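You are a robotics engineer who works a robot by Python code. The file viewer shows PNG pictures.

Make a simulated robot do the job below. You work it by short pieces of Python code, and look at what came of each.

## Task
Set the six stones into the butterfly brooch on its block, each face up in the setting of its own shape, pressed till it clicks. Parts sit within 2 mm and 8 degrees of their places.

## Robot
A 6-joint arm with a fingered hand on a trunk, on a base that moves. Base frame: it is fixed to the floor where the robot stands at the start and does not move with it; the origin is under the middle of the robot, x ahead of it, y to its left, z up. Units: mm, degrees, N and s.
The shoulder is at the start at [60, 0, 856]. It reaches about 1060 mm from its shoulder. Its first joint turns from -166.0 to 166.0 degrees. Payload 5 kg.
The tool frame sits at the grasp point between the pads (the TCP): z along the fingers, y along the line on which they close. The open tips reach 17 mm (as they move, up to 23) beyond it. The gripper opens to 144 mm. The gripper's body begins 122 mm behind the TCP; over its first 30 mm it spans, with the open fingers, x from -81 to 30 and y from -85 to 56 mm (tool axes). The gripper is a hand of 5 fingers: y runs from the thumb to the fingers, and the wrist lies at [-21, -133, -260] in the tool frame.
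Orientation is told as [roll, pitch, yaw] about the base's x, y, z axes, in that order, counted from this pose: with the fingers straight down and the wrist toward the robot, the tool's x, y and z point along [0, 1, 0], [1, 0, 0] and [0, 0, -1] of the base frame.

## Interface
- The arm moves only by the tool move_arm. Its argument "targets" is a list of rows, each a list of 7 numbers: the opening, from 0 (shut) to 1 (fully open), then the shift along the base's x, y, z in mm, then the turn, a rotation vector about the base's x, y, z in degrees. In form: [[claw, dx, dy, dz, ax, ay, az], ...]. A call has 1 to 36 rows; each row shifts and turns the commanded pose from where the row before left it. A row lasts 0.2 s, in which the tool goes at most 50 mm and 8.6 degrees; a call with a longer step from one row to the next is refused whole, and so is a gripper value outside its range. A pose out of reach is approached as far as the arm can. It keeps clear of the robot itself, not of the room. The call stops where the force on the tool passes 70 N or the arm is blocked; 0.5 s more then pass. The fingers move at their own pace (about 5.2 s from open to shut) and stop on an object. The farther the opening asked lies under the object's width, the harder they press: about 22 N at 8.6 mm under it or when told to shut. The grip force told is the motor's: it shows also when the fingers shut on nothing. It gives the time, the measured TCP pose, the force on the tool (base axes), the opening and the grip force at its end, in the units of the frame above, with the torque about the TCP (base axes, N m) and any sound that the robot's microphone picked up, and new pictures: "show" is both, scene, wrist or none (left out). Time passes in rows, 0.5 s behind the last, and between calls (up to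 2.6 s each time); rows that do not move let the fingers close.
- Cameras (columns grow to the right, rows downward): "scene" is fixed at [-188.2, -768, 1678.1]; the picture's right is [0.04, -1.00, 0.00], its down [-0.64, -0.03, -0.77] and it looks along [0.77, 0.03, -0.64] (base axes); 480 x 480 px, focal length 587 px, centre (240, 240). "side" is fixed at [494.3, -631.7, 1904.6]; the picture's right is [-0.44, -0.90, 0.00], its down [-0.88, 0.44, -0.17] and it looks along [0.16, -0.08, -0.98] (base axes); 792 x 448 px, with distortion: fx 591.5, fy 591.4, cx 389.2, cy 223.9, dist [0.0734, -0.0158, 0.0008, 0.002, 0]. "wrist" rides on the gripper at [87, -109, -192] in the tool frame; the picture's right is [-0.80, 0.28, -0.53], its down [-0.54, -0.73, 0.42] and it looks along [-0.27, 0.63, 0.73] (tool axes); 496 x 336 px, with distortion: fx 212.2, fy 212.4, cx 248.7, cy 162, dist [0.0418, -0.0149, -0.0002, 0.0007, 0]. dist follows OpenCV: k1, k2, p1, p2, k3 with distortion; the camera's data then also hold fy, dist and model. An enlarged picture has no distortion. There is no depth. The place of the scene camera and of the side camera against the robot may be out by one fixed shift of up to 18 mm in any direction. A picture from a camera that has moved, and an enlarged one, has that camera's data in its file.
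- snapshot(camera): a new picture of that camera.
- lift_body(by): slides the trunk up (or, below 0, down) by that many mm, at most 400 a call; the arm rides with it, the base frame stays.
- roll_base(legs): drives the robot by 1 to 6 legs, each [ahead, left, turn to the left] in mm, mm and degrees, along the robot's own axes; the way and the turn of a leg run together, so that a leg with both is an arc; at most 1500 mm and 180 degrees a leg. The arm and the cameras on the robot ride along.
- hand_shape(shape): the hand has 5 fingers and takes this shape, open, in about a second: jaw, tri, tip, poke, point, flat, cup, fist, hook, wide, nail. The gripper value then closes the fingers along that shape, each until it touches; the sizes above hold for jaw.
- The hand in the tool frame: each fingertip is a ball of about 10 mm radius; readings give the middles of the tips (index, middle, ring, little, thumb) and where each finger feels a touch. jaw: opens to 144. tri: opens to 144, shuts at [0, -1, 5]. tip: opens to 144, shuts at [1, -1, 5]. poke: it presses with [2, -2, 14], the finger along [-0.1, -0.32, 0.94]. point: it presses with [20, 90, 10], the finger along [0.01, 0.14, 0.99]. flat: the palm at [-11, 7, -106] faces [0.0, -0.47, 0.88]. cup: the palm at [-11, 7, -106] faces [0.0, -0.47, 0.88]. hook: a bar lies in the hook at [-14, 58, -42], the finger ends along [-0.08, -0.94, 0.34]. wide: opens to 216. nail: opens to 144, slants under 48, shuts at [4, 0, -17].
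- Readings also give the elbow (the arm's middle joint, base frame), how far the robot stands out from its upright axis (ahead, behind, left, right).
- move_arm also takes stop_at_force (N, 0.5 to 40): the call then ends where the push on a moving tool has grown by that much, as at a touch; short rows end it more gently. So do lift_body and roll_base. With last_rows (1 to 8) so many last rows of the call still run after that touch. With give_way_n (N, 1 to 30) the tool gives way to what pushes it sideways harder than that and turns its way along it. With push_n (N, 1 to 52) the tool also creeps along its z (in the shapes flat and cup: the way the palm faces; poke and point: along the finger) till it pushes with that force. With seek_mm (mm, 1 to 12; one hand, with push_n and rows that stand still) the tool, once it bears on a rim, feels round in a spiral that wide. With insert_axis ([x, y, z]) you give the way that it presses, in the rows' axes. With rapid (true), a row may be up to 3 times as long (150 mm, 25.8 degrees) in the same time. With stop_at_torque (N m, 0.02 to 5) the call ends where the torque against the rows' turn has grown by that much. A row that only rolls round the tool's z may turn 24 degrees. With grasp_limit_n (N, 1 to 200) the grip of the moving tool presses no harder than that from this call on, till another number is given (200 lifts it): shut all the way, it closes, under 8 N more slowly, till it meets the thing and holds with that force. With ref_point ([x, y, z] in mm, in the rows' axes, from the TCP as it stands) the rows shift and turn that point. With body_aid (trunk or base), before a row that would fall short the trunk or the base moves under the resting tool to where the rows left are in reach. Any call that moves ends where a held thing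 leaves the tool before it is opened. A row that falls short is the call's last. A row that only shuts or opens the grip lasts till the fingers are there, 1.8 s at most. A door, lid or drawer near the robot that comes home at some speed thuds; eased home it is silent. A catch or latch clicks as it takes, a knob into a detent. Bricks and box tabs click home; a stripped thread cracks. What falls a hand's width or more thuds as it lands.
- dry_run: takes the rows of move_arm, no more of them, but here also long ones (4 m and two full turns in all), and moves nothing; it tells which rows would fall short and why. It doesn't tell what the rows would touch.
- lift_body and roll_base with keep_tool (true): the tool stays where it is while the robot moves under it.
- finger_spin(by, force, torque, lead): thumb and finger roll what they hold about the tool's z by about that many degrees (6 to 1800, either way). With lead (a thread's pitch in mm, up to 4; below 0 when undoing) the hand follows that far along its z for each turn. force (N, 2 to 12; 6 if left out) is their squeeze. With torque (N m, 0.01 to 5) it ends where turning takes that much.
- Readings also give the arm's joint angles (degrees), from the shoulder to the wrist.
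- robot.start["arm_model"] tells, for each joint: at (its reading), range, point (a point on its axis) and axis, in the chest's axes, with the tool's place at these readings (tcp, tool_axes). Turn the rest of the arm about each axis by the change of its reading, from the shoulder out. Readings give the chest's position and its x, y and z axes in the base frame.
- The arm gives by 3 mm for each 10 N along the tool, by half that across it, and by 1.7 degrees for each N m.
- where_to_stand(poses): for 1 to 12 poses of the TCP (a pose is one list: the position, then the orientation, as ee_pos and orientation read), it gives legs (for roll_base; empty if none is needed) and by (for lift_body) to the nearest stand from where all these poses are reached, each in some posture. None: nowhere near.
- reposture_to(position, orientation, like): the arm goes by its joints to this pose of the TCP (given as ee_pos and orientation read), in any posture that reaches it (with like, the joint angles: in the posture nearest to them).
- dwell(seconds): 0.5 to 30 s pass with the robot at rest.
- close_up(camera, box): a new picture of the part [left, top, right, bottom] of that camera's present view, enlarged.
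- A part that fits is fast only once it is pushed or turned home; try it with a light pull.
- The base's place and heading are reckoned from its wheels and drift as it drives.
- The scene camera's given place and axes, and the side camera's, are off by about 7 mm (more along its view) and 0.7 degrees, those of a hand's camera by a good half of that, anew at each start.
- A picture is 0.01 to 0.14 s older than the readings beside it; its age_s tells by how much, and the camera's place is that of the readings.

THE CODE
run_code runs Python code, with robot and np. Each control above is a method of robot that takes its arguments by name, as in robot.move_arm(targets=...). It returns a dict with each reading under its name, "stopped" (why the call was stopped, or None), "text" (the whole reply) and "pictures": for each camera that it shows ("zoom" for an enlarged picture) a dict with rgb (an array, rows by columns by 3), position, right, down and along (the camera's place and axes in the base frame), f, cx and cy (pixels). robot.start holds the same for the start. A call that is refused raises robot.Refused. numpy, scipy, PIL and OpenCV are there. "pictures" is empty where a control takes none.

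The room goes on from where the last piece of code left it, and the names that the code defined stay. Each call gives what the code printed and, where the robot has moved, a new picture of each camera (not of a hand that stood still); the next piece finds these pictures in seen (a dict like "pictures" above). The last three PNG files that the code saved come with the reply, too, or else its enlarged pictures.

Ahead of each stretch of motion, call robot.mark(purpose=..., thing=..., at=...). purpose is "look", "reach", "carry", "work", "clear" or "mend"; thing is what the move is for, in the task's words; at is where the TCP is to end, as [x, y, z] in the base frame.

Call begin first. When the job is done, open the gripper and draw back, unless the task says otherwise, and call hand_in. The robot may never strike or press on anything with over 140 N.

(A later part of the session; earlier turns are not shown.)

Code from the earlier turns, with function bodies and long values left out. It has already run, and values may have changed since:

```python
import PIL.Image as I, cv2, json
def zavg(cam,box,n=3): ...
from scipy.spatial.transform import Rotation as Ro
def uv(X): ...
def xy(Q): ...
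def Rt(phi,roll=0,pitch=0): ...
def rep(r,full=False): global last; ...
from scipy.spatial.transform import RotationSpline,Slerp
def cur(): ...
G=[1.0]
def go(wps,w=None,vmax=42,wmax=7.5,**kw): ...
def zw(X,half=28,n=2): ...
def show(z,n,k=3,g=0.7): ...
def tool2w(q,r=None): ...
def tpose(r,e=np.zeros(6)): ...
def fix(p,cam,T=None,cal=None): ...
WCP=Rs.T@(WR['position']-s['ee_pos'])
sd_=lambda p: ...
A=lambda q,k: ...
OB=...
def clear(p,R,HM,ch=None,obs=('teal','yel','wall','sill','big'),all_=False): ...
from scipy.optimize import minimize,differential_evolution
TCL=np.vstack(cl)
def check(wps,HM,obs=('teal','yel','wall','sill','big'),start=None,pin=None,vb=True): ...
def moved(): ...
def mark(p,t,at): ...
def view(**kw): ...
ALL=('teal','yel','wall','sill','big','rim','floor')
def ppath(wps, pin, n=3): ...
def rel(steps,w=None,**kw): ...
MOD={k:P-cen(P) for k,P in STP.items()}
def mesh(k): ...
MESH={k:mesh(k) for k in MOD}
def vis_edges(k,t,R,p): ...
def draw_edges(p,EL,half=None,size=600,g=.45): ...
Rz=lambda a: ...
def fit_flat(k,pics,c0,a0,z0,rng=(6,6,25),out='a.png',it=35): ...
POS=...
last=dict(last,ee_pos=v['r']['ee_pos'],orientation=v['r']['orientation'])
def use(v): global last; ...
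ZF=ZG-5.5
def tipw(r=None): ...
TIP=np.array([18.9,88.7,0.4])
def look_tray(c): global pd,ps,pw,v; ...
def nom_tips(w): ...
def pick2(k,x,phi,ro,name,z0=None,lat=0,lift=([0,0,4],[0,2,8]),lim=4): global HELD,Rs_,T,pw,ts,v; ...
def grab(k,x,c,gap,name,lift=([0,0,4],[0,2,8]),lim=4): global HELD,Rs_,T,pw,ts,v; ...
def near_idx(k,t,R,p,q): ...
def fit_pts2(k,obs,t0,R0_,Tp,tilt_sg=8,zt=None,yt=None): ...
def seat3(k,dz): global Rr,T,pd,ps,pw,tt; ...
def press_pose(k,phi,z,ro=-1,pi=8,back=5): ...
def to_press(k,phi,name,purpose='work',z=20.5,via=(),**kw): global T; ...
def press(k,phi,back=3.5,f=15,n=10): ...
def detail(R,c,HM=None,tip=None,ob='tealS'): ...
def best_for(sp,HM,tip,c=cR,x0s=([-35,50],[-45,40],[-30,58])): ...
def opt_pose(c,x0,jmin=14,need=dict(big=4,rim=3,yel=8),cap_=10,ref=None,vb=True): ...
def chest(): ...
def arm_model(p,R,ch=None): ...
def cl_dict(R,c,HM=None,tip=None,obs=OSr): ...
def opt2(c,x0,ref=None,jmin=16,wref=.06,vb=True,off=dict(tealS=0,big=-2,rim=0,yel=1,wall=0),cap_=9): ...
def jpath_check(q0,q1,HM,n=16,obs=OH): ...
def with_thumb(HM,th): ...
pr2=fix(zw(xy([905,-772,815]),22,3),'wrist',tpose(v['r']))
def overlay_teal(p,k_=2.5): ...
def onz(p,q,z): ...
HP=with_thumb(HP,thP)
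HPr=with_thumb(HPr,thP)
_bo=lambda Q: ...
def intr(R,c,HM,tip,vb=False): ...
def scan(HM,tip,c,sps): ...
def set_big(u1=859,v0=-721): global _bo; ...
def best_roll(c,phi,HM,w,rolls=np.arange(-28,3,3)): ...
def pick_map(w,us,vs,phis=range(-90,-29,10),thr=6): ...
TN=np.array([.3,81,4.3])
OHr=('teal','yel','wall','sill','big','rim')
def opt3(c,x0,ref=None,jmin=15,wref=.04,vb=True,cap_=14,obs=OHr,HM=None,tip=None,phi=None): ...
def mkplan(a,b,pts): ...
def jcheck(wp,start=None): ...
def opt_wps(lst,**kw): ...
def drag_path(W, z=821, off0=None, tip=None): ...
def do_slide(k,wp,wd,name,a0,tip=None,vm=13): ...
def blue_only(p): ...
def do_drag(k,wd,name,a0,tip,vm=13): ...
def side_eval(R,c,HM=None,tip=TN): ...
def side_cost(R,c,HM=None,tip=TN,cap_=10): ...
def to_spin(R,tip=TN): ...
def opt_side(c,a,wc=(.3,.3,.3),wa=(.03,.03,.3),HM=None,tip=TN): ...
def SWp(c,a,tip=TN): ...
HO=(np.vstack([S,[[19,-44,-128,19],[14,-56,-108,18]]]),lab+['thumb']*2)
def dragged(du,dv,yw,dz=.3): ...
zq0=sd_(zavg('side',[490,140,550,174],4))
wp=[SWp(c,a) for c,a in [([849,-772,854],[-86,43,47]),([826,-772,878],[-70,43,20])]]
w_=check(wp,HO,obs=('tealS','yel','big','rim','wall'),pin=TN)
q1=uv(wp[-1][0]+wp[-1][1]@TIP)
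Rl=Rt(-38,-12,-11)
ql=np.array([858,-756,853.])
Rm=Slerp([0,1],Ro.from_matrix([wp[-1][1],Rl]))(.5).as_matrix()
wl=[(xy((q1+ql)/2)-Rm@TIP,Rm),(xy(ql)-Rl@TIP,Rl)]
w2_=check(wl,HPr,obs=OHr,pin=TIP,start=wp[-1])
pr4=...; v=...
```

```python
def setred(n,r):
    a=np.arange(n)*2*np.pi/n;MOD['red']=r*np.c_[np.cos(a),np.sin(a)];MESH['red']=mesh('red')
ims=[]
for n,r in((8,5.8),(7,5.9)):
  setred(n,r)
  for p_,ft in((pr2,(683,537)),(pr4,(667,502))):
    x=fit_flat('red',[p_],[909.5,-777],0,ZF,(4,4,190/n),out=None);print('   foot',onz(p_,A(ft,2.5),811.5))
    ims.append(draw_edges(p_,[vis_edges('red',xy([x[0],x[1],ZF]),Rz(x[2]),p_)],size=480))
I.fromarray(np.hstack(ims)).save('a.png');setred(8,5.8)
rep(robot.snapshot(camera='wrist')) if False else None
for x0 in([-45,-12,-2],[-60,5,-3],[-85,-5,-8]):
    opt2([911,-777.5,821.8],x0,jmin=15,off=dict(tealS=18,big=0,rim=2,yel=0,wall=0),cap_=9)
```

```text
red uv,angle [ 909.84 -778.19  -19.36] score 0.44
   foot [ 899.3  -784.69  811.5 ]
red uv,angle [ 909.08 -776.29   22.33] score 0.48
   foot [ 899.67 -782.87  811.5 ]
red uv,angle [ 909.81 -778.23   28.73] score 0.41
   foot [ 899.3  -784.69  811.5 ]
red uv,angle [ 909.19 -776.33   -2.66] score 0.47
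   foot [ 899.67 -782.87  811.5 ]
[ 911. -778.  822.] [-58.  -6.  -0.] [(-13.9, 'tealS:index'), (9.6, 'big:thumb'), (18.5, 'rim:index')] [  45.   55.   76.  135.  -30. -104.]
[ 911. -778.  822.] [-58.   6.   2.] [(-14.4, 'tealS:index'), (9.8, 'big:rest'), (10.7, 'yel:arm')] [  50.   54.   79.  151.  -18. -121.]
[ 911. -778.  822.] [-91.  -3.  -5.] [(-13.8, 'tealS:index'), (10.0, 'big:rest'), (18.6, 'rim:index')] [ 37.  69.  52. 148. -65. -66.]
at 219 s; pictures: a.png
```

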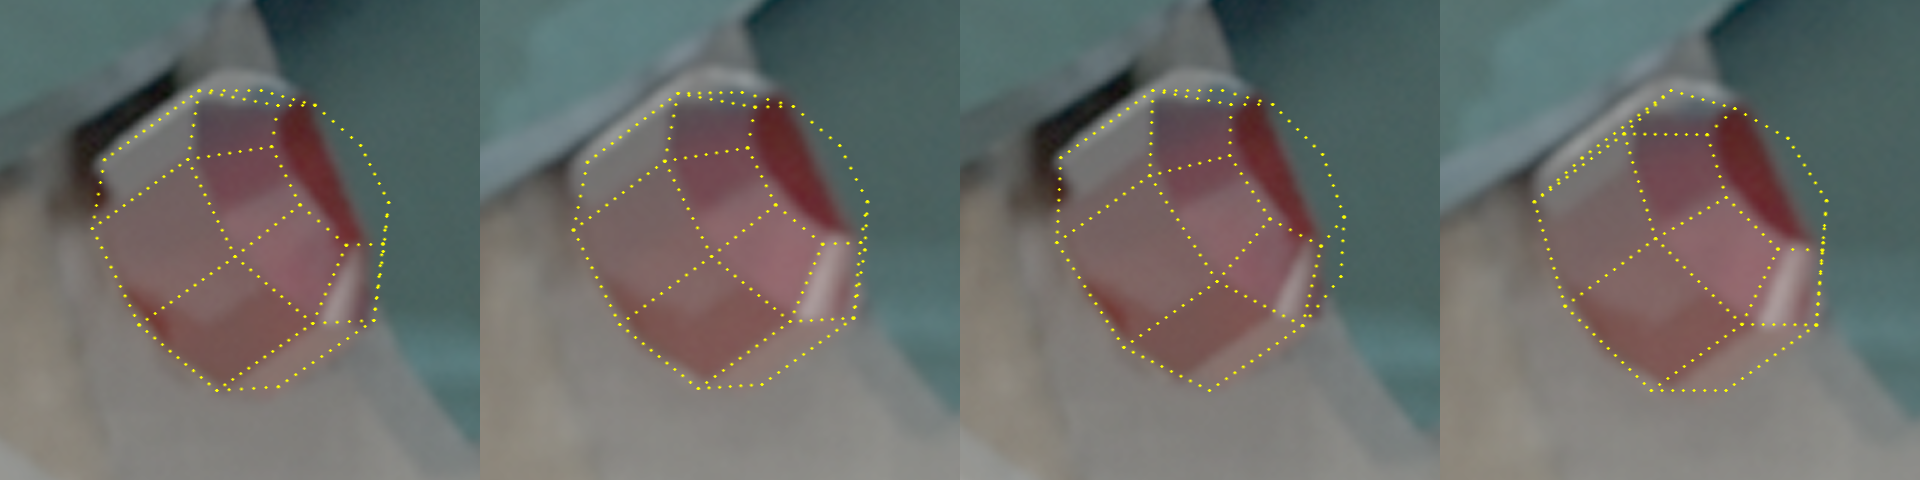

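```python
POS['red']=np.array([909.3,-777.2,22.]);use(v)
ORl=('yel','wall','sill','big','rim')
WR_=opt_wps([([909.3,-777.2,821.3],[-56,0,0]),([880,-783,821.3],[-61,2,0])],cap_=9,wref=.2,obs=ORl)+opt_wps([([850,-800,821.3],[-67,2,-1]),([816,-818,821.3],[-75,-2,-1])],cap_=9,wref=.2)
wd=drag_path(WR_,off0=np.array([1.5,0]));c=uv(wd[0][0]+wd[0][1]@TIP)[:2];Ra=wd[0][1]
wp1=ppath([([860,-768,846],Rt(-50,-8,-8)),([868,-775,837],Rt(-58,-2,-3))],TIP);w_=check(wp1,HPr,obs=OHr,pin=TIP);jcheck(wp1)
wp2=[(xy([893,-777,831])-Ra@TIP,Ra),(xy([*c,828])-Ra@TIP,Ra)];w1_=check(wp2,HPr,obs=OHr,pin=TIP,start=wp1[-1]);jcheck(wp2,wp1[-1])
w2_=check(wd[1:],HPr,obs=OHr,pin=TIP,start=wd[0]);J=jcheck(wd[1:],wd[0])
if min(w[k_][0] for w in(w_,w1_,w2_) for k_ in('big','rim'))>6 and J[:,3].max()<158:
    go(wp1,vmax=12,wmax=3);go(wp2,vmax=5,wmax=1.5,stop_at_force=3)
    v=view();use(v);print(tipw(),last['fingertips'][0],last['joint angles']);moved();show(zavg('side',[450,110,570,200],1),'b.png',1.2,.5)
```

```text
[ 909. -777.  821.] [-57.  -0.   2.] [(9.0, 'big:thumb'), (18.7, 'rim:index'), (28.1, 'yel:arm')] [  48.   54.   77.  145.  -24. -115.]
[ 880. -783.  821.] [-70.   2.   6.] [(9.0, 'big:thumb'), (22.9, 'rim:index'), (33.7, 'yel:arm')] [  48.   54.   76.  152.  -33. -104.]
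[ 850. -800.  821.] [-69.   1.   6.] [(9.0, 'big:thumb'), (9.0, 'yel:arm'), (13.4, 'teal:palm')] [  50.   52.   80.  149.  -30. -107.]
[ 816. -818.  821.] [-75.  -2.  -0.] [(9.0, 'big:thumb'), (14.8, 'yel:palm'), (33.2, 'rim:thumb')] [ 49.  51.  85. 129. -33. -82.]
ball on stone [[1.5, 0.0], [1.4, -0.8], [1.7, -0.6], [1.8, 0.4]]
    (-3.6, 'teal:index', array([ 868., -775.,  837.]))
    (7.4, 'yel:palm', array([ 858., -755.,  853.]))
    (11.2, 'big:thumb', array([ 868., -775.,  837.]))
    (31.9, 'rim:index', array([ 868., -775.,  837.]))
min |j5| 20 j4 44.0 113.0 j6 -85.0 -39.0 max step [ 1.  1.  3. 13.  1.  9.] end [ 48.  48.  90. 113. -21. -85.]
    (-44.3, 'teal:index', array([ 911., -777.,  828.]))
    (11.2, 'big:thumb', array([ 868., -775.,  837.]))
    (20.6, 'yel:arm', array([ 890., -777.,  831.]))
    (24.6, 'rim:index', array([ 911., -777.,  828.]))
min |j5| 21 j4 113.0 146.0 j6 -116.0 -85.0 max step [ 1.  3.  6. 18.  3. 18.] end [  48.   54.   77.  146.  -25. -116.]
    (-42.6, 'teal:index', array([ 911., -777.,  821.]))
    (7.7, 'yel:arm', array([ 847., -803.,  821.]))
    (7.8, 'big:thumb', array([ 866., -792.,  821.]))
    (18.4, 'rim:index', array([ 911., -777.,  821.]))
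min |j5| 24 j4 129.0 152.0 j6 -115.0 -82.0 max step [ 1.  1.  2.  7.  3. 10.] end [ 49.  51.  85. 129. -33. -82.]
t 221.1 stop None | uv [ 805.49 -710.66  832.7 ] phi -58.3 ori [-2.1, -3.1, -72.8] F [1.1, -0.3, -0.6] w 0.0 gf 0.0
    {"joints allow a turn about the tool's z of": [70.0, -10.0]}
t 223.4 stop None | uv [ 847.09 -713.74  832.7 ] phi -57.1 ori [0.0, 1.8, -71.6] F [-0.3, -0.5, -0.3] w 0.0 gf 0.1
    {"joints allow a turn about the tool's z of": [50.0, 0.0]}
[ 908.94 -773.77  826.02] [18.3, 84.4, 3.5] [48.0, 53.6, 0.0, 77.0, 146.1, -24.3, -116.1]
sculpture shift px [[-0.0, 0.0], [-0.2, 0.1], [-0.0, -0.0]]
at 223 s; pictures: scene, wrist, side, b.png
```

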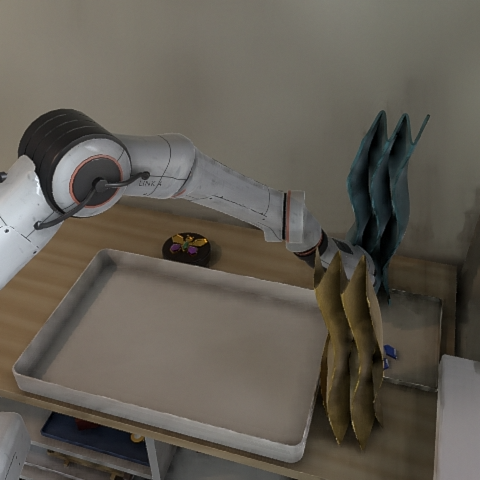

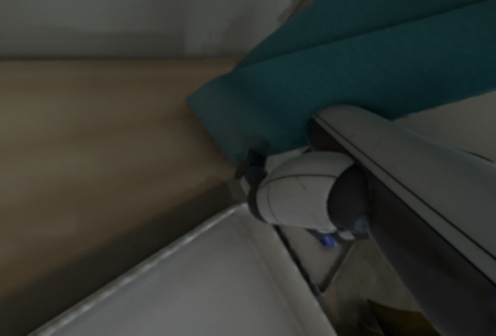

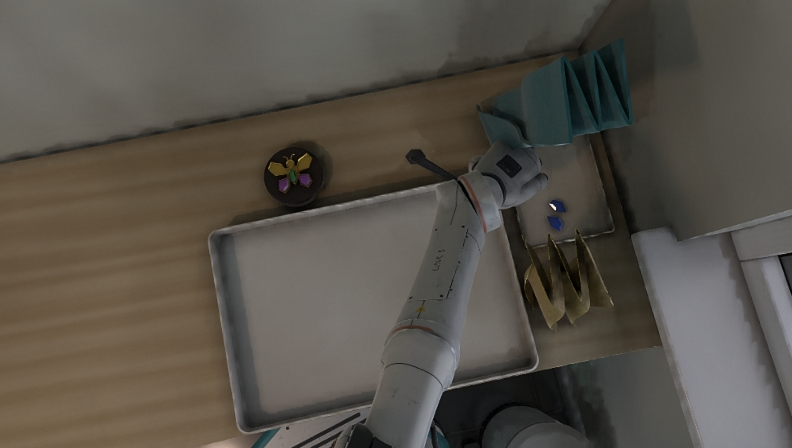

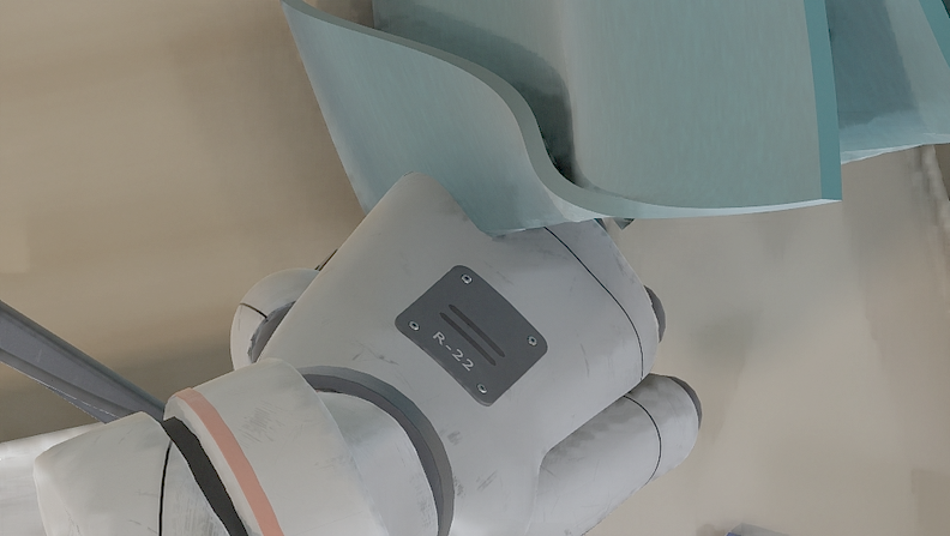

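```python
e=np.array([911.0,-777.8])-tipw()[:2];h=tipw()[2]-821.3
rel([[e[0]/2,e[1]/2,0],[e[0]/2,e[1]/2,-.5]]+[[0,0,-(h-.5)/4]]*4)
for i in range(4):
    if last.get('touch') and last['touch'][0]: break
    rel([[0,0,-.8]])
v=view();use(v);print(tipw(),last['fingertips'][0])
if last.get('touch') and last['touch'][0]: print('touch',uv(tool2w(np.array(last['touch'][0]))))
I.fromarray(np.zeros((8,8,3),np.uint8)).save('a.png')
```

```text
t 225.1 stop None | uv [ 848.72 -717.66  827.2 ] phi -56.8 ori [0.0, 1.6, -71.3] F [-0.7, -0.1, 1.4] w 0.0 gf 0.0
    {'touch': [[18.6, 85.3, 13.2], None, None, None, None], "joints allow a turn about the tool's z of": [50.0, 0.0]}
[ 910.12 -777.86  821.33] [18.3, 84.4, 3.5]
touch [ 910.71 -778.23  811.61]
at 225 s; pictures: scene, wrist, side, a.png
```

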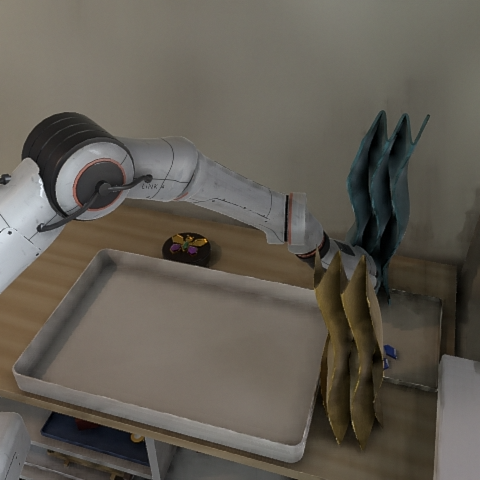

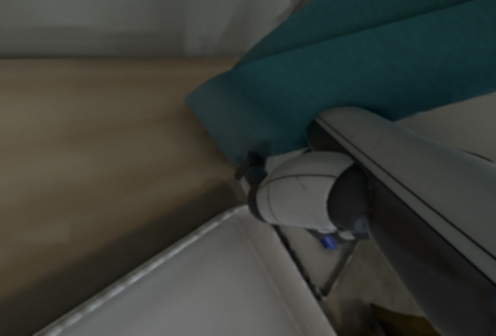

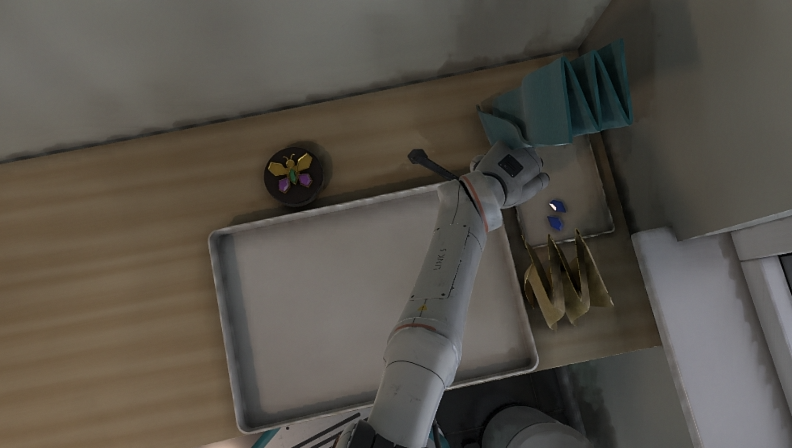

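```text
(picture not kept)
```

```python
T2=np.array(last['fingertips'][0])
WR2=[(np.array([909.3,-777.2]),cur()[1]),(np.array([880,-783.]),Rt(-68,2,4)),(np.array([850,-800.]),Rt(-70,1,4)),(np.array([816,-818.]),Rt(-75,-2,-1))]
wd=drag_path(WR2,z=tipw()[2]-.7,off0=tipw()[:2]-WR2[0][0],tip=T2)
w2_=check(wd[1:],HPr,obs=ORl,pin=T2);J=jcheck(wd[1:])
if w2_['big'][0]>6 and J[:,3].max()<160:
    mark('work','red stone',wd[-1][0]);go([(cur()[0]+[0,0,-.6],cur()[1])]+wd[1:],vmax=8,wmax=3);look_tray(tipw()[:2])
```

```text
ball on stone [[0.8, -0.7], [0.7, -1.2], [0.9, -1.1], [1.1, -0.2]]
    (8.5, 'big:thumb', array([ 875., -786.,  821.]))
    (10.4, 'yel:arm', array([ 848., -803.,  821.]))
    (23.3, 'rim:index', array([ 910., -778.,  821.]))
    (114.2, 'sill:rest', array([ 821., -816.,  821.]))
min |j5| 24 j4 127.0 148.0 j6 -116.0 -80.0 max step [ 1.  1.  2.  8.  2. 10.] end [ 49.  51.  84. 127. -33. -80.]
t 228.9 stop None | uv [ 778.05 -742.34  824.7 ] phi -74.6 ori [-2.0, -1.1, -89.1] F [0.0, -0.5, 0.3] w 0.0 gf 0.0
    {"joints allow a turn about the tool's z of": [50.0, -20.0]}
tip [ 821.07 -822.91  825.41] [ 820.92 -821.95  824.54] [20.1, 89.1, 0.3]
at 229 s; pictures: scene, wrist, side, b.png
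```

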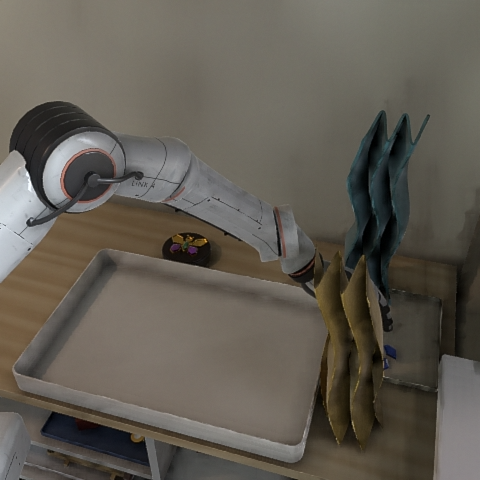

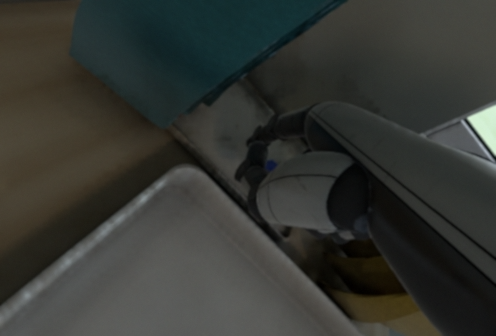

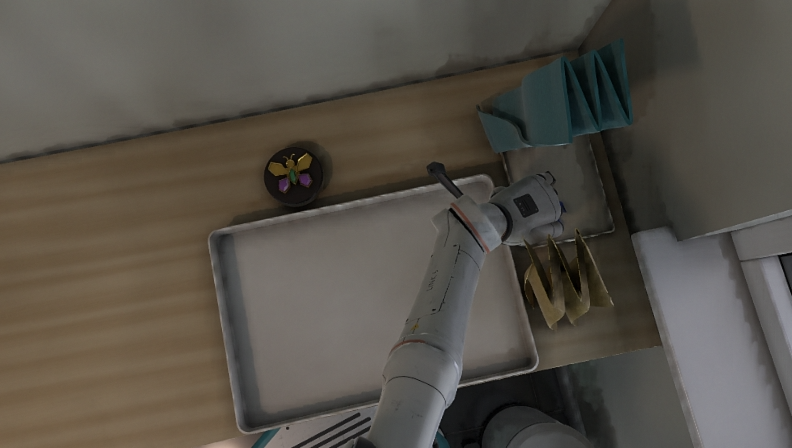

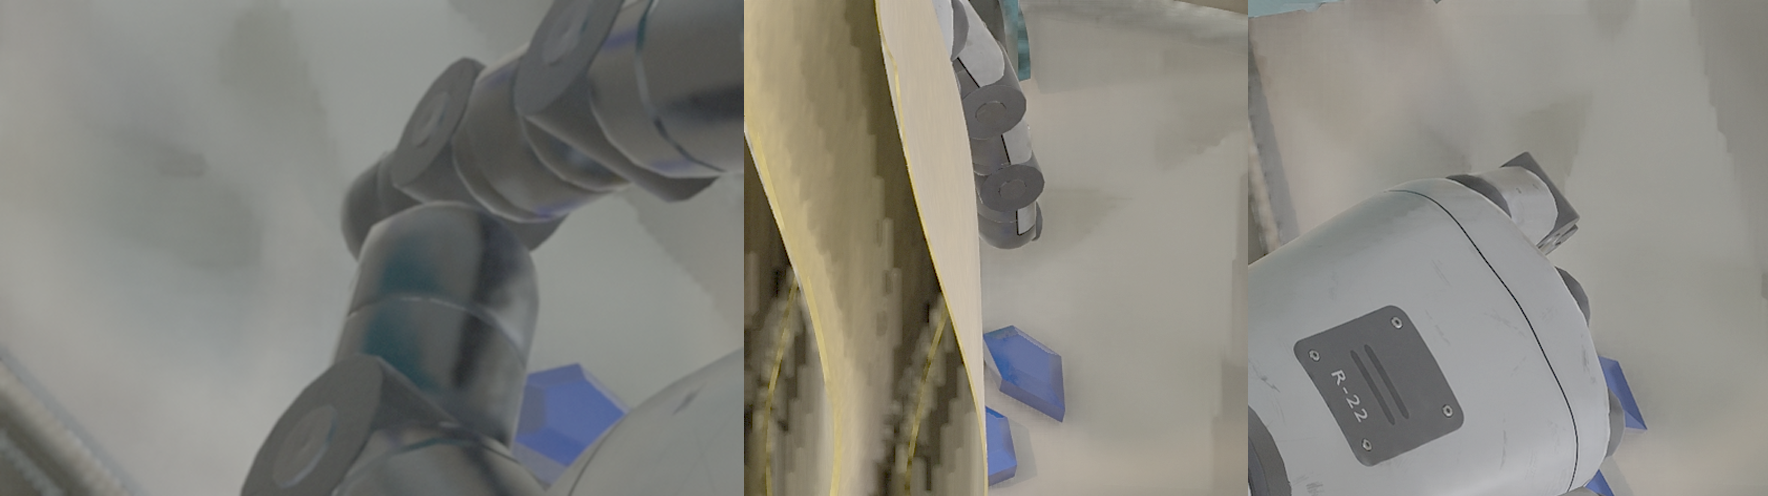

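```python
pr5=fix(zw(xy([903,-775,812]),26,3),'wrist',tpose(v['r']));show(pr5,'a.png',2.5,.45)
zq=sd_(zavg('side',[480,130,560,176],2));show(zq,'b.png',1.5,.5)
```

```text
at 229 s; pictures: a.png, b.png
```

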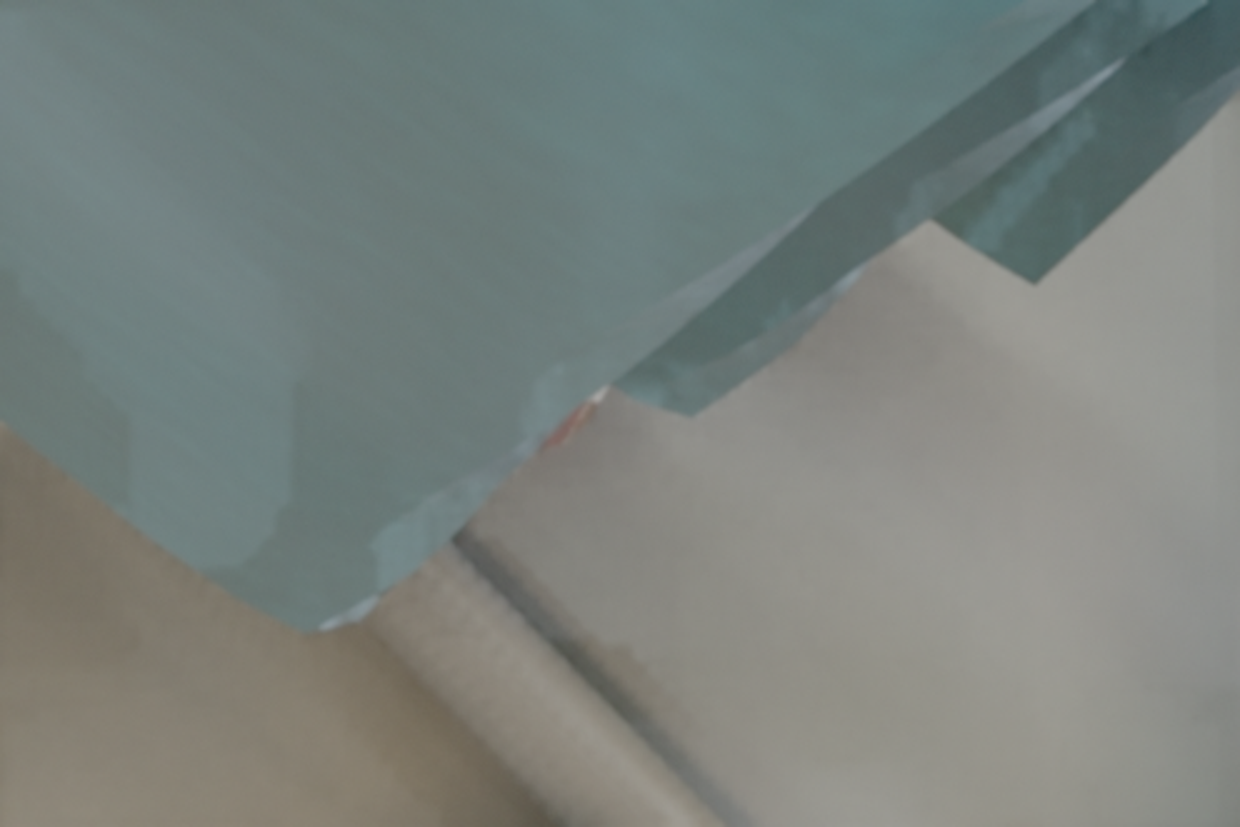

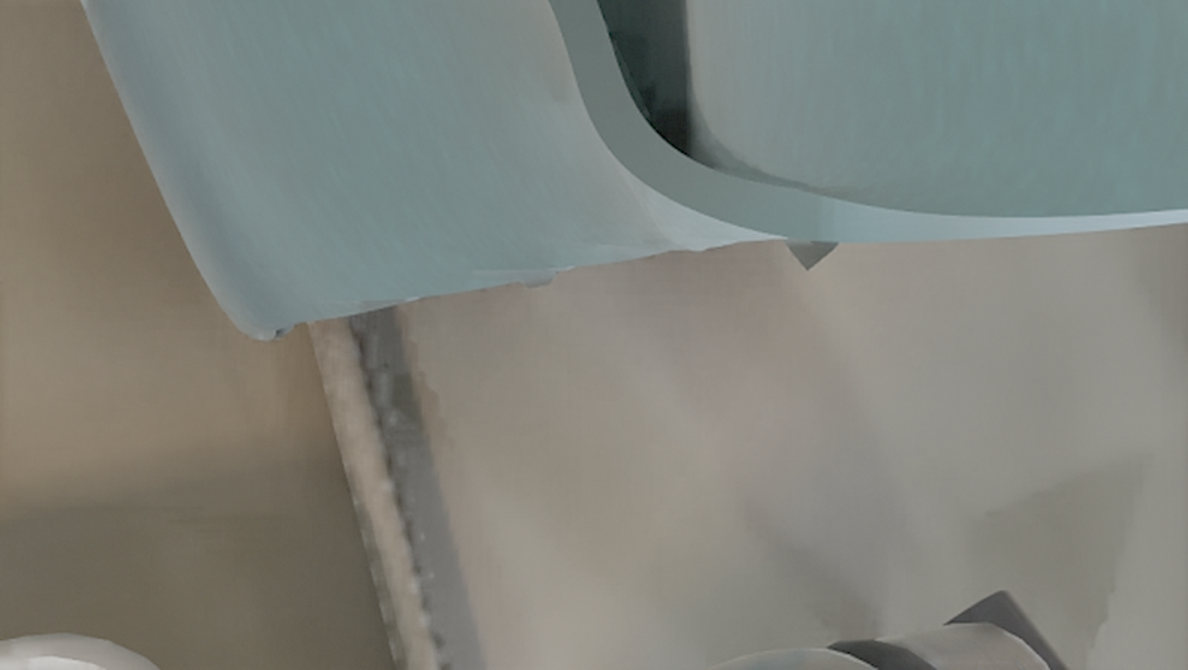

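```python
ft=onz(pr5,A((693,418),2.5),811.5);print(ft,onz(pr5,A((562,447),2.5),ZF),onz(pr5,A((600,402),2.5),ZF+5.5))
c_=ft[:2]+[9.4,6.6]
I.fromarray(draw_edges(pr5,[vis_edges('red',xy([*c_,ZF]),Rz(22.3),pr5)],half=60,size=800)).save('a.png')
print(last['fingertips'],last['text'][:200])
```

```text
[ 899.66 -784.2   811.5 ] [ 904.84 -778.8   804.69] [ 904.54 -779.85  810.19]
[[20.1, 89.1, 0.3], [-13.0, -10.4, -82.2], [-35.7, -14.0, -88.5], [-52.4, -14.1, -95.7], [25.1, 43.6, -38.1]] clock: 228.9
ee_pos: [567.4, -913.5, 824.7]
orientation: [-2.0, -1.1, -89.1]
wrist_force: [0.0, -0.5, 0.3]
moment: [0.01, 0.0, 0.01]
gripper_width: 0.0
gripper_force: 0.0
shape: point
fingertips: [[20
at 229 s; pictures: a.png
```

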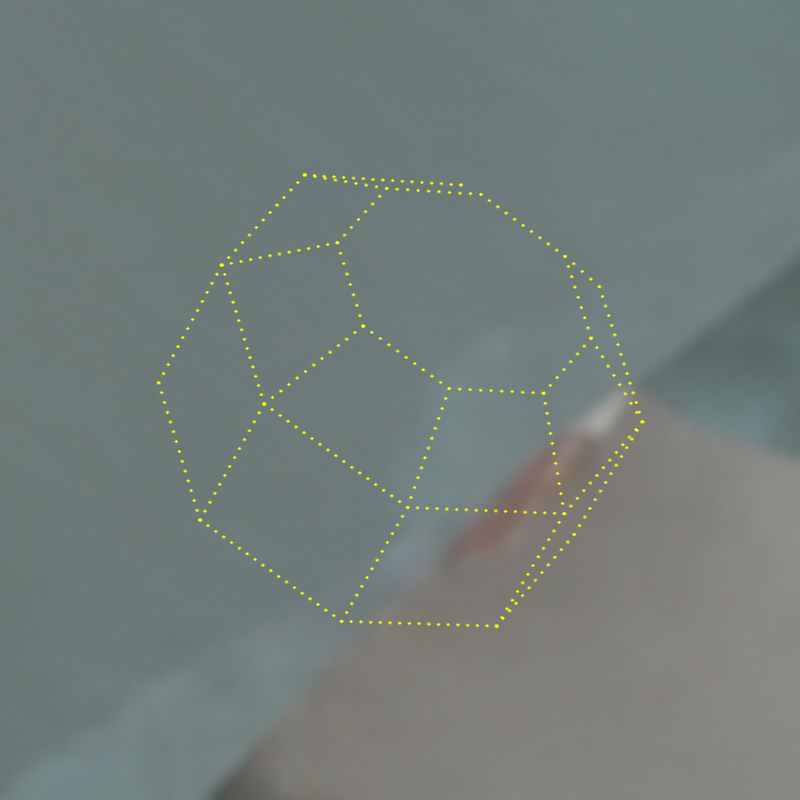

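```python
def vis_margin(p,R,X):
    cpos=uv(p+R@WCP);t=np.linspace(.06,.5,45)[:,None];return OB['tealS'](X+(cpos-X)*t).min()
X=np.array([911,-776,809.])
print(vis_margin(*tpose(v['r']),X),vis_margin(xy(ql)-Rl@TIP,Rl,X))
def f(x,vb=False):
    R=Rt(*x[3:]);d,q=cl_dict(R,x[:3],obs=OHr)
    if d is None: return 1e3
    m=vis_margin(xy(x[:3])-R@TIP,R,X)
    if vb: print(x.round(),d,q.round(),m)
    return 3*max(0,3.5-m)+sum(2*max(0,8-a) for a in d.values())+max(0,16-abs(q[4]))+.05*np.linalg.norm(x[:3]-[850,-800,835])+.1*np.degrees(Ro.from_matrix(R@cur()[1].T).magnitude())
x=np.array([848,-795,842,-58,3,-9.])
for st in(1,.4): x=minimize(f,x,method='Nelder-Mead',options=dict(initial_simplex=np.vstack([x,x+np.eye(6)*6*st]),maxfev=400)).x
f(x,True);xl=x
cs=[np.array([921,-774,817.])+t*np.array([-91,-40,0]) for t in np.linspace(0,1,6)]
def g(a,vb=False):
    ds=[cl_dict(Rt(*a),c,obs=ORl) for c in cs]
    if any(d is None for d,q in ds): return 1e3
    e=np.array([min(d['big'],d['yel']+2) for d,q in ds]);j4=max(q[3] for d,q in ds);j5=min(abs(q[4]) for d,q in ds)
    if vb: print(a.round(),e,j4,j5)
    return -min(e.min(),9)+max(0,j4-155)+max(0,18-j5)+.2*max(0,a[2])+.05*abs(a[0]+57)
for a in([-65,-3,8],[-75,5,6],[-55,-15,12]):
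    a=np.array(a,float);a=minimize(g,a,method='Nelder-Mead',options=dict(initial_simplex=np.vstack([a,a+np.eye(3)*4]),maxfev=150)).x;g(a,True)
```

```text
-1.59443612638082 1.9332433029524765
[ 847. -793.  841.  -68.    3.   -5.] {'big': 12.5, 'yel': 18.0, 'teal': 20.1, 'rim': 42.8, 'sill': 137.7, 'wall': 163.5} [ 48.  47.  93. 100. -23. -61.] -0.8125459551913075
[-78.   1.   5.] [15.1 10.9 11.1  5.8  6.1 11.3] 155.00003125475632 35.798379262637326
[-82.   7.   6.] [ 9.1  8.7  8.6  8.6  8.6 10.8] 154.9998209454269 32.06654304399973
[-46. -25.  11.] [20.9  8.7  3.9  5.1 10.  16.2] 155.03076500750342 42.05713452189053
at 229 s; pictures: none, as the robot has not moved
```

```python
zs_=np.unique(TCL[:,2]);F1=[]
for z in zs_:
    L=TCL[TCL[:,2]==z];L=L[L[:,0]<L[:,0].min()+5];F1.append(L[L[:,1].argmax()])
F1=np.array(F1)
def vis_margin(p,R,X):
    cpos=uv(p+R@WCP);d=cpos-X;m=F1[:,2]<950;Q=X+d*((F1[m,2]-X[2])/d[2])[:,None];n=np.array([d[1],-d[0]])/np.hypot(d[0],d[1]);e=(F1[m]-Q)[:,:2]
    i=np.abs(e@d[:2]).argmin();return e[i]@n-3
print(vis_margin(*tpose(v['r']),X),vis_margin(xy(ql)-Rl@TIP,Rl,X))
x=np.array([848,-795,845,-52,0,-10.])
for st in(1,.4): x=minimize(f,x,method='Nelder-Mead',options=dict(initial_simplex=np.vstack([x,x+np.eye(6)*6*st]),maxfev=400)).x
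f(x,True);xl=x
q0=uv(tool2w(TIP));wl=ppath([(q0*.6+xl[:3]*.4+[0,0,4],Slerp([0,1],Ro.from_matrix([cur()[1],Rt(*xl[3:])]))(.35).as_matrix()),(xl[:3],Rt(*xl[3:]))],TIP);w_=check(wl,HPr,obs=OHr,pin=TIP);J=jcheck(wl)
if min(a[0] for a in w_.values())>5 and vis_margin(*wl[-1],X)>2:
    mark('mend','red stone',xy([921,-774,817])-Rt(-60,0,3)@TIP);go(wl,vmax=12,wmax=4)
    v=view();pr6=fix(zw(xy([905,-775,815]),24,3),'wrist',tpose(v['r']));show(pr6,'b.png',2.5,.45);x=fit_flat('red',[pr6],[910,-778],22,ZF,(5,5,23));print(last['fingertips'][0])
```

```text
-9.661955513654444 1.0982961543698249
[ 853. -789.  857.  -32.  -26.  -14.] {'yel': 7.1, 'big': 8.3, 'teal': 8.7, 'rim': 50.8, 'sill': 120.0, 'wall': 168.3} [ 50.  46. 101.  46. -32. -45.] 3.5001221032927665
    (7.1, 'yel:palm', array([ 853., -789.,  857.]))
    (7.6, 'big:thumb', array([ 846., -796.,  852.]))
    (8.7, 'teal:index', array([ 853., -789.,  857.]))
    (36.5, 'rim:thumb', array([ 820., -823.,  825.]))
min |j5| 29 j4 46.0 127.0 j6 -81.0 -45.0 max step [0. 1. 2. 8. 1. 4.] end [ 50.  46. 101.  46. -32. -45.]
t 231.9 stop None | uv [ 769.29 -756.79  843.3 ] phi -31.8 ori [-25.5, -14.8, -46.3] F [-0.3, -0.3, 0.1] w 0.0 gf 0.1
    {"joints allow a turn about the tool's z of": [120.0, -20.0]}
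red uv,angle [ 913.3  -782.12    5.06] score 0.32
[20.1, 89.1, 0.3]
at 232 s; pictures: scene, wrist, side, b.png, a.png
```

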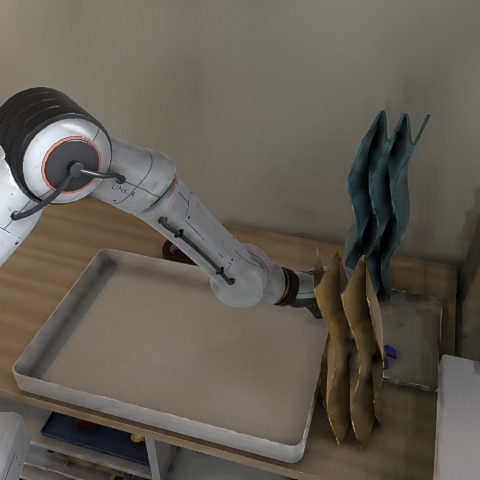

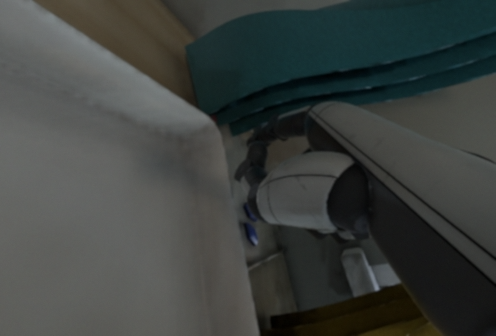

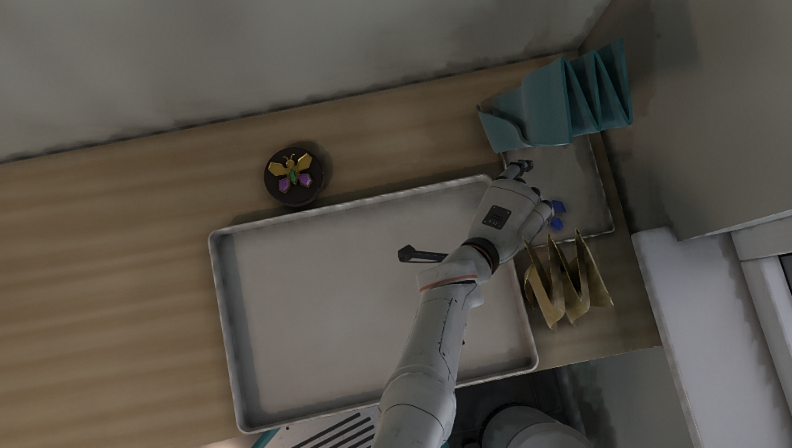

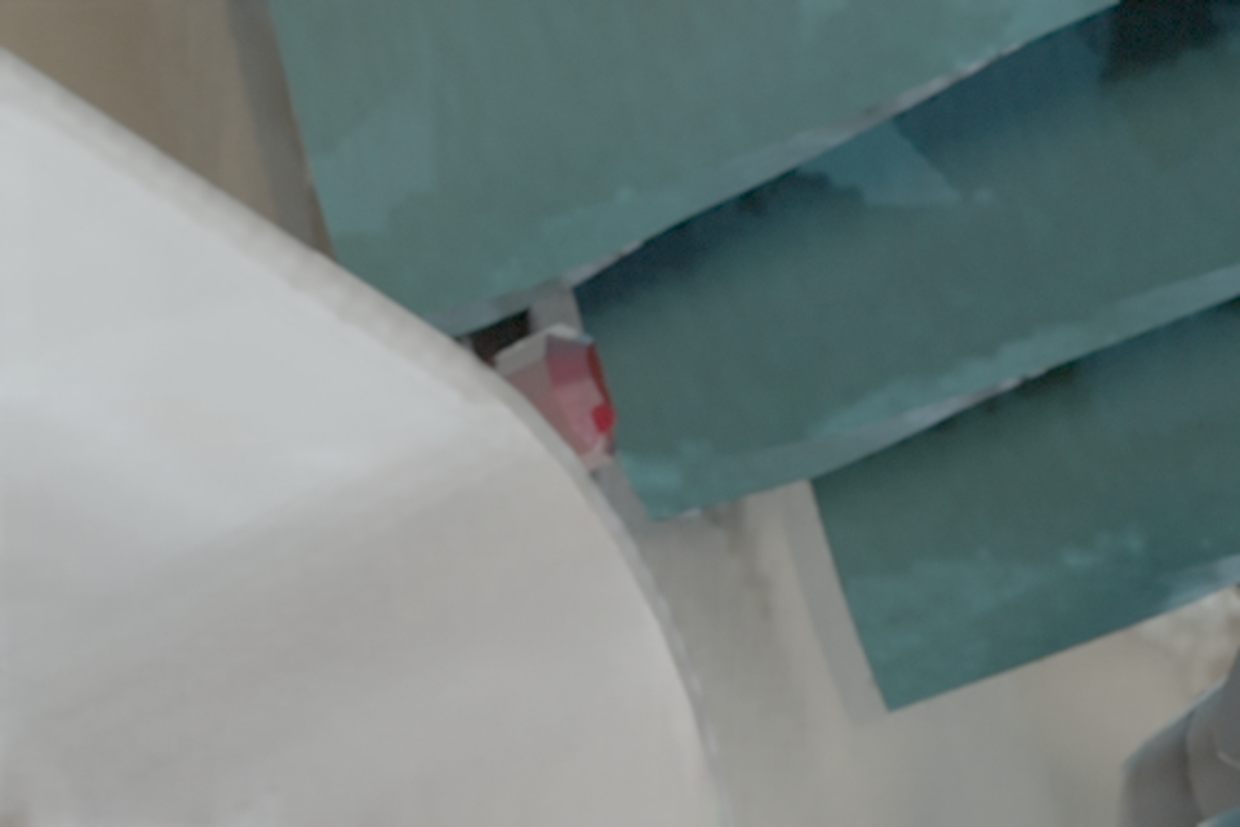

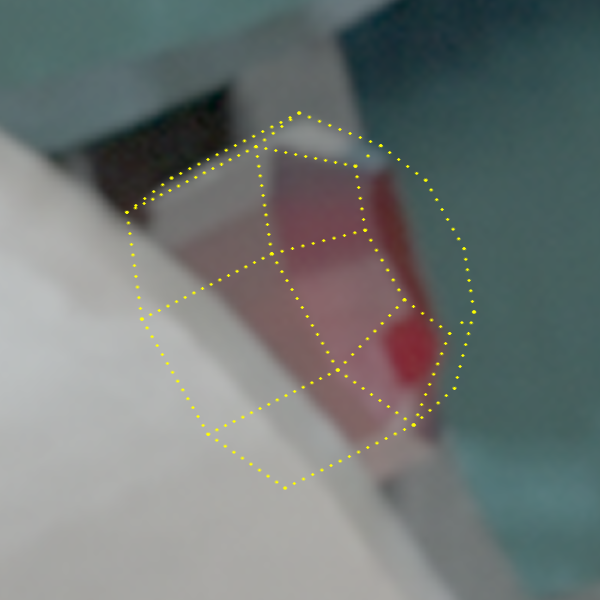

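```python
x=fit_flat('red',[pr6],[912.5,-782],21,ZF,(3,3,7));ft=onz(pr6,A((655,521),2.5),811.5);ft3=onz(pr6,A((889,711),2.5),811.5);print(ft,ft3,x[:2]-ft[:2])
print(onz(pr5,A((1035,284),2.5),811.5))
FT=np.array([899.55,-784.0]);POS['red']=np.r_[FT+x[:2]-ft[:2],x[2]];print(POS['red'])
```

```text
red uv,angle [ 913.31 -782.13    4.94] score 0.32
[ 901.8  -788.22  811.5 ] [ 896.92 -825.36  811.5 ] [11.52  6.1 ]
[ 894.68 -821.24  811.5 ]
[ 911.07 -777.9     4.94]
at 232 s; pictures: a.png
```

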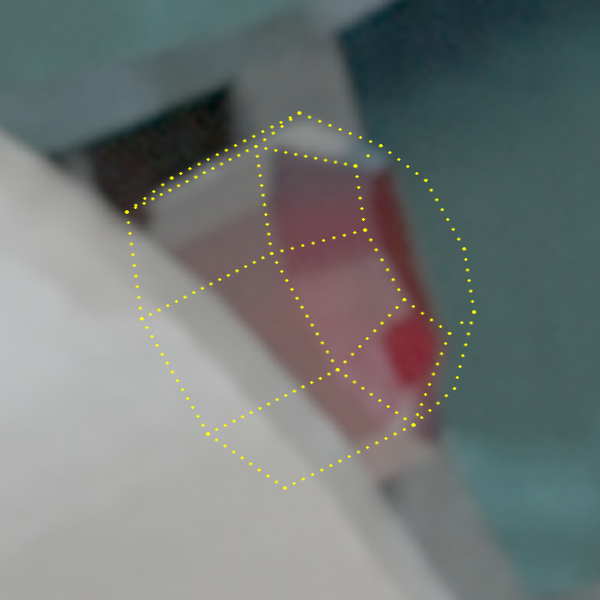

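```python
POS['red']=np.array([910.8,-779.1,20.]);T2=np.array(last['fingertips'][0]);use(v)
cb=POS['red'][:2]+11*np.array([np.cos(np.radians(18)),np.sin(np.radians(18))]);Ra=Rt(-63,2,3)
def PT(c,R): return xy(c)-R@T2,R
wp1=[PT([858,-784,849],Rt(-48,-13,-9)),PT([866,-779,839],Rt(-60,-2,-3))];w_=check(wp1,HPr,obs=OHr,pin=T2);jcheck(wp1)
wp2=[PT([897,-777,831],Ra),PT([cb[0]-3,cb[1],828],Ra),PT([*cb,824],Ra)];w1_=check(wp2,HPr,obs=ORl,pin=T2,start=wp1[-1]);jcheck(wp2,wp1[-1])
wd=[PT([*cb,816.6],Ra),PT([898,-783.5,816.6],Rt(-73,5,5)),PT([876,-792,816.6],Rt(-81,7,6)),PT([852,-802,816.6],Rt(-82,7,6)),PT([829,-813,816.6],Rt(-82,6,5))]
w2_=check(wd[1:],HPr,obs=ORl,pin=T2,start=wd[0]);J=jcheck(wd[1:],wd[0])
if min(w[k_][0] for w in(w_,w1_,w2_) for k_ in('big','rim'))>5.5 and J[:,3].max()<158:
    go(wp1+wp2,vmax=11,wmax=3.5)
    v=view();use(v);print(tipw(),last['fingertips'][0]);e=cb-tipw()[:2];h=tipw()[2]-819
    if np.linalg.norm(last['wrist_force'])<2.5:
        rel([[e[0],e[1],-h/3]]+[[0,0,-h/3]]*2)
        for i in range(5):
            if last.get('touch') and last['touch'][0]: break
            rel([[0,0,-.8]])
        v=view();use(v);print(tipw(),last['fingertips'][0])
        if last.get('touch') and last['touch'][0]: print('touch',uv(tool2w(np.array(last['touch'][0]))))
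I.fromarray(np.zeros((8,8,3),np.uint8)).save('a.png')
```

```text
(-1.5, 'teal:index', array([ 866., -779.,  839.]))
    (7.1, 'yel:palm', array([ 854., -788.,  857.]))
    (7.9, 'big:thumb', array([ 854., -788.,  857.]))
    (35.0, 'rim:index', array([ 866., -779.,  839.]))
min |j5| 22 j4 46.0 115.0 j6 -84.0 -44.0 max step [1. 0. 1. 8. 2. 5.] end [ 48.  48.  89. 115. -22. -84.]
    (13.0, 'big:thumb', array([ 869., -779.,  838.]))
    (20.6, 'rim:index', array([ 921., -776.,  824.]))
    (28.7, 'yel:arm', array([ 884., -778.,  833.]))
    (146.7, 'sill:rest', array([ 866., -779.,  839.]))
min |j5| 22 j4 115.0 149.0 j6 -110.0 -84.0 max step [ 1.  2.  5. 15.  3. 12.] end [  46.   56.   73.  149.  -29. -109.]
    (5.6, 'big:thumb', array([ 855., -801.,  817.]))
    (14.3, 'rim:index', array([ 921., -776.,  817.]))
    (14.3, 'yel:arm', array([ 829., -813.,  817.]))
    (121.6, 'sill:rest', array([ 829., -813.,  817.]))
min |j5| 29 j4 142.0 150.0 j6 -109.0 -85.0 max step [1. 1. 3. 2. 2. 5.] end [ 50.  52.  82. 142. -32. -85.]
t 236.0 stop None | uv [ 863.43 -704.25  827.5 ] phi -62.8 ori [2.1, 3.2, -77.3] F [-0.6, 0.2, 0.8] w 0.0 gf 0.0
    {"joints allow a turn about the tool's z of": [40.0, -10.0]}
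[ 921.77 -773.64  822.72] [20.1, 89.1, 0.3]
t 236.9 stop None | uv [ 862.22 -707.55  824.4 ] phi -62.8 ori [2.1, 3.3, -77.3] F [0.0, 0.8, 0.1] w 0.0 gf 0.1
    {"joints allow a turn about the tool's z of": [40.0, -10.0]}
t 237.4 stop None | uv [ 863.36 -707.98  822.3 ] phi -62.9 ori [2.2, 3.2, -77.4] F [-0.1, -0.2, 0.3] w 0.0 gf 0.1
    {"joints allow a turn about the tool's z of": [40.0, -10.0]}
t 237.7 stop None | uv [ 863.39 -708.08  822.4 ] phi -62.9 ori [2.2, 3.2, -77.4] F [0.1, 0.3, 0.4] w 0.0 gf 0.0
    {"joints allow a turn about the tool's z of": [40.0, -10.0]}
t 238.2 stop None | uv [ 864.58 -708.29  821.8 ] phi -62.8 ori [2.1, 3.1, -77.3] F [0.7, 0.1, 1.2] w 0.0 gf 0.1
    {'touch': [[13.4, 87.1, 5.7], None, None, None, None], "joints allow a turn about the tool's z of": [40.0, -10.0]}
[ 922.05 -776.49  817.35] [20.1, 89.1, 0.3]
touch [ 915.22 -777.41  811.82]
at 238 s; pictures: scene, wrist, side, a.png
```

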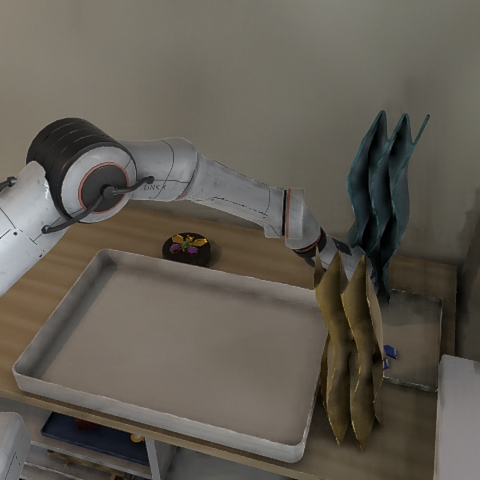

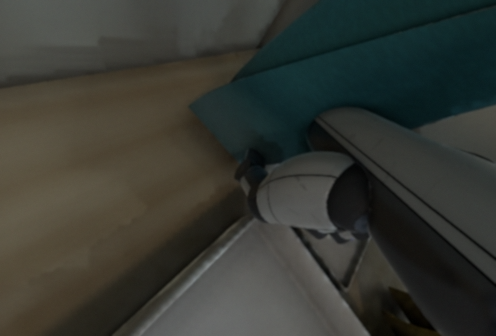

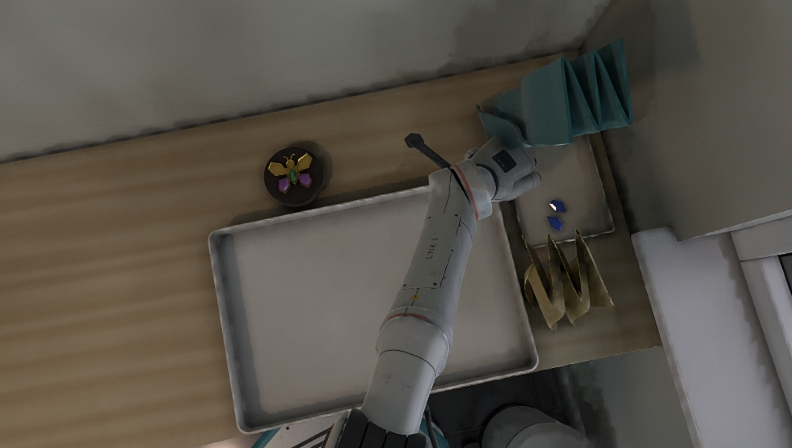

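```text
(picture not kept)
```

```python
q0=tipw();z=q0[2]-.4
wd=[PT([q0[0]-22,q0[1]-4.5,z],Rt(-70,4,4.5)),PT([q0[0]-45,q0[1]-9,z],Rt(-78,6,6))]
w2_=check(wd,HPr,obs=ORl,pin=T2);J=jcheck(wd)
if w2_['big'][0]>5.5 and J[:,3].max()<158:
    mark('work','red stone',wd[-1][0]);go(wd,vmax=9,wmax=3.5)
    v=view();use(v);print(tipw(),last['fingertips'][0])
    if last.get('touch') and last['touch'][0]: print('touch',uv(tool2w(np.array(last['touch'][0]))))
    pr7=fix(zw(xy([880,-782,812]),34,2),'wrist',tpose(v['r']));show(pr7,'a.png',2,.45);zq=sd_(zavg('side',[470,130,570,190],2));show(zq,'b.png',1.5,.5)
```

```text
(5.9, 'big:thumb', array([ 877., -785.,  817.]))
    (15.3, 'rim:index', array([ 922., -776.,  817.]))
    (41.7, 'yel:arm', array([ 877., -785.,  817.]))
    (155.5, 'sill:rest', array([ 877., -785.,  817.]))
min |j5| 29 j4 149.0 149.0 j6 -110.0 -92.0 max step [0. 1. 1. 0. 1. 4.] end [ 47.  54.  76. 149. -34. -92.]
t 239.7 stop None | uv [ 837.54 -702.78  823.9 ] phi -78.3 ori [6.1, 6.1, -92.8] F [-0.5, 0.4, 0.5] w 0.0 gf 0.1
    {"joints allow a turn about the tool's z of": [30.0, -20.0]}
[ 874.4  -785.97  815.62] [18.9, 89.4, -0.2]
at 240 s; pictures: scene, wrist, side, a.png, b.png
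```

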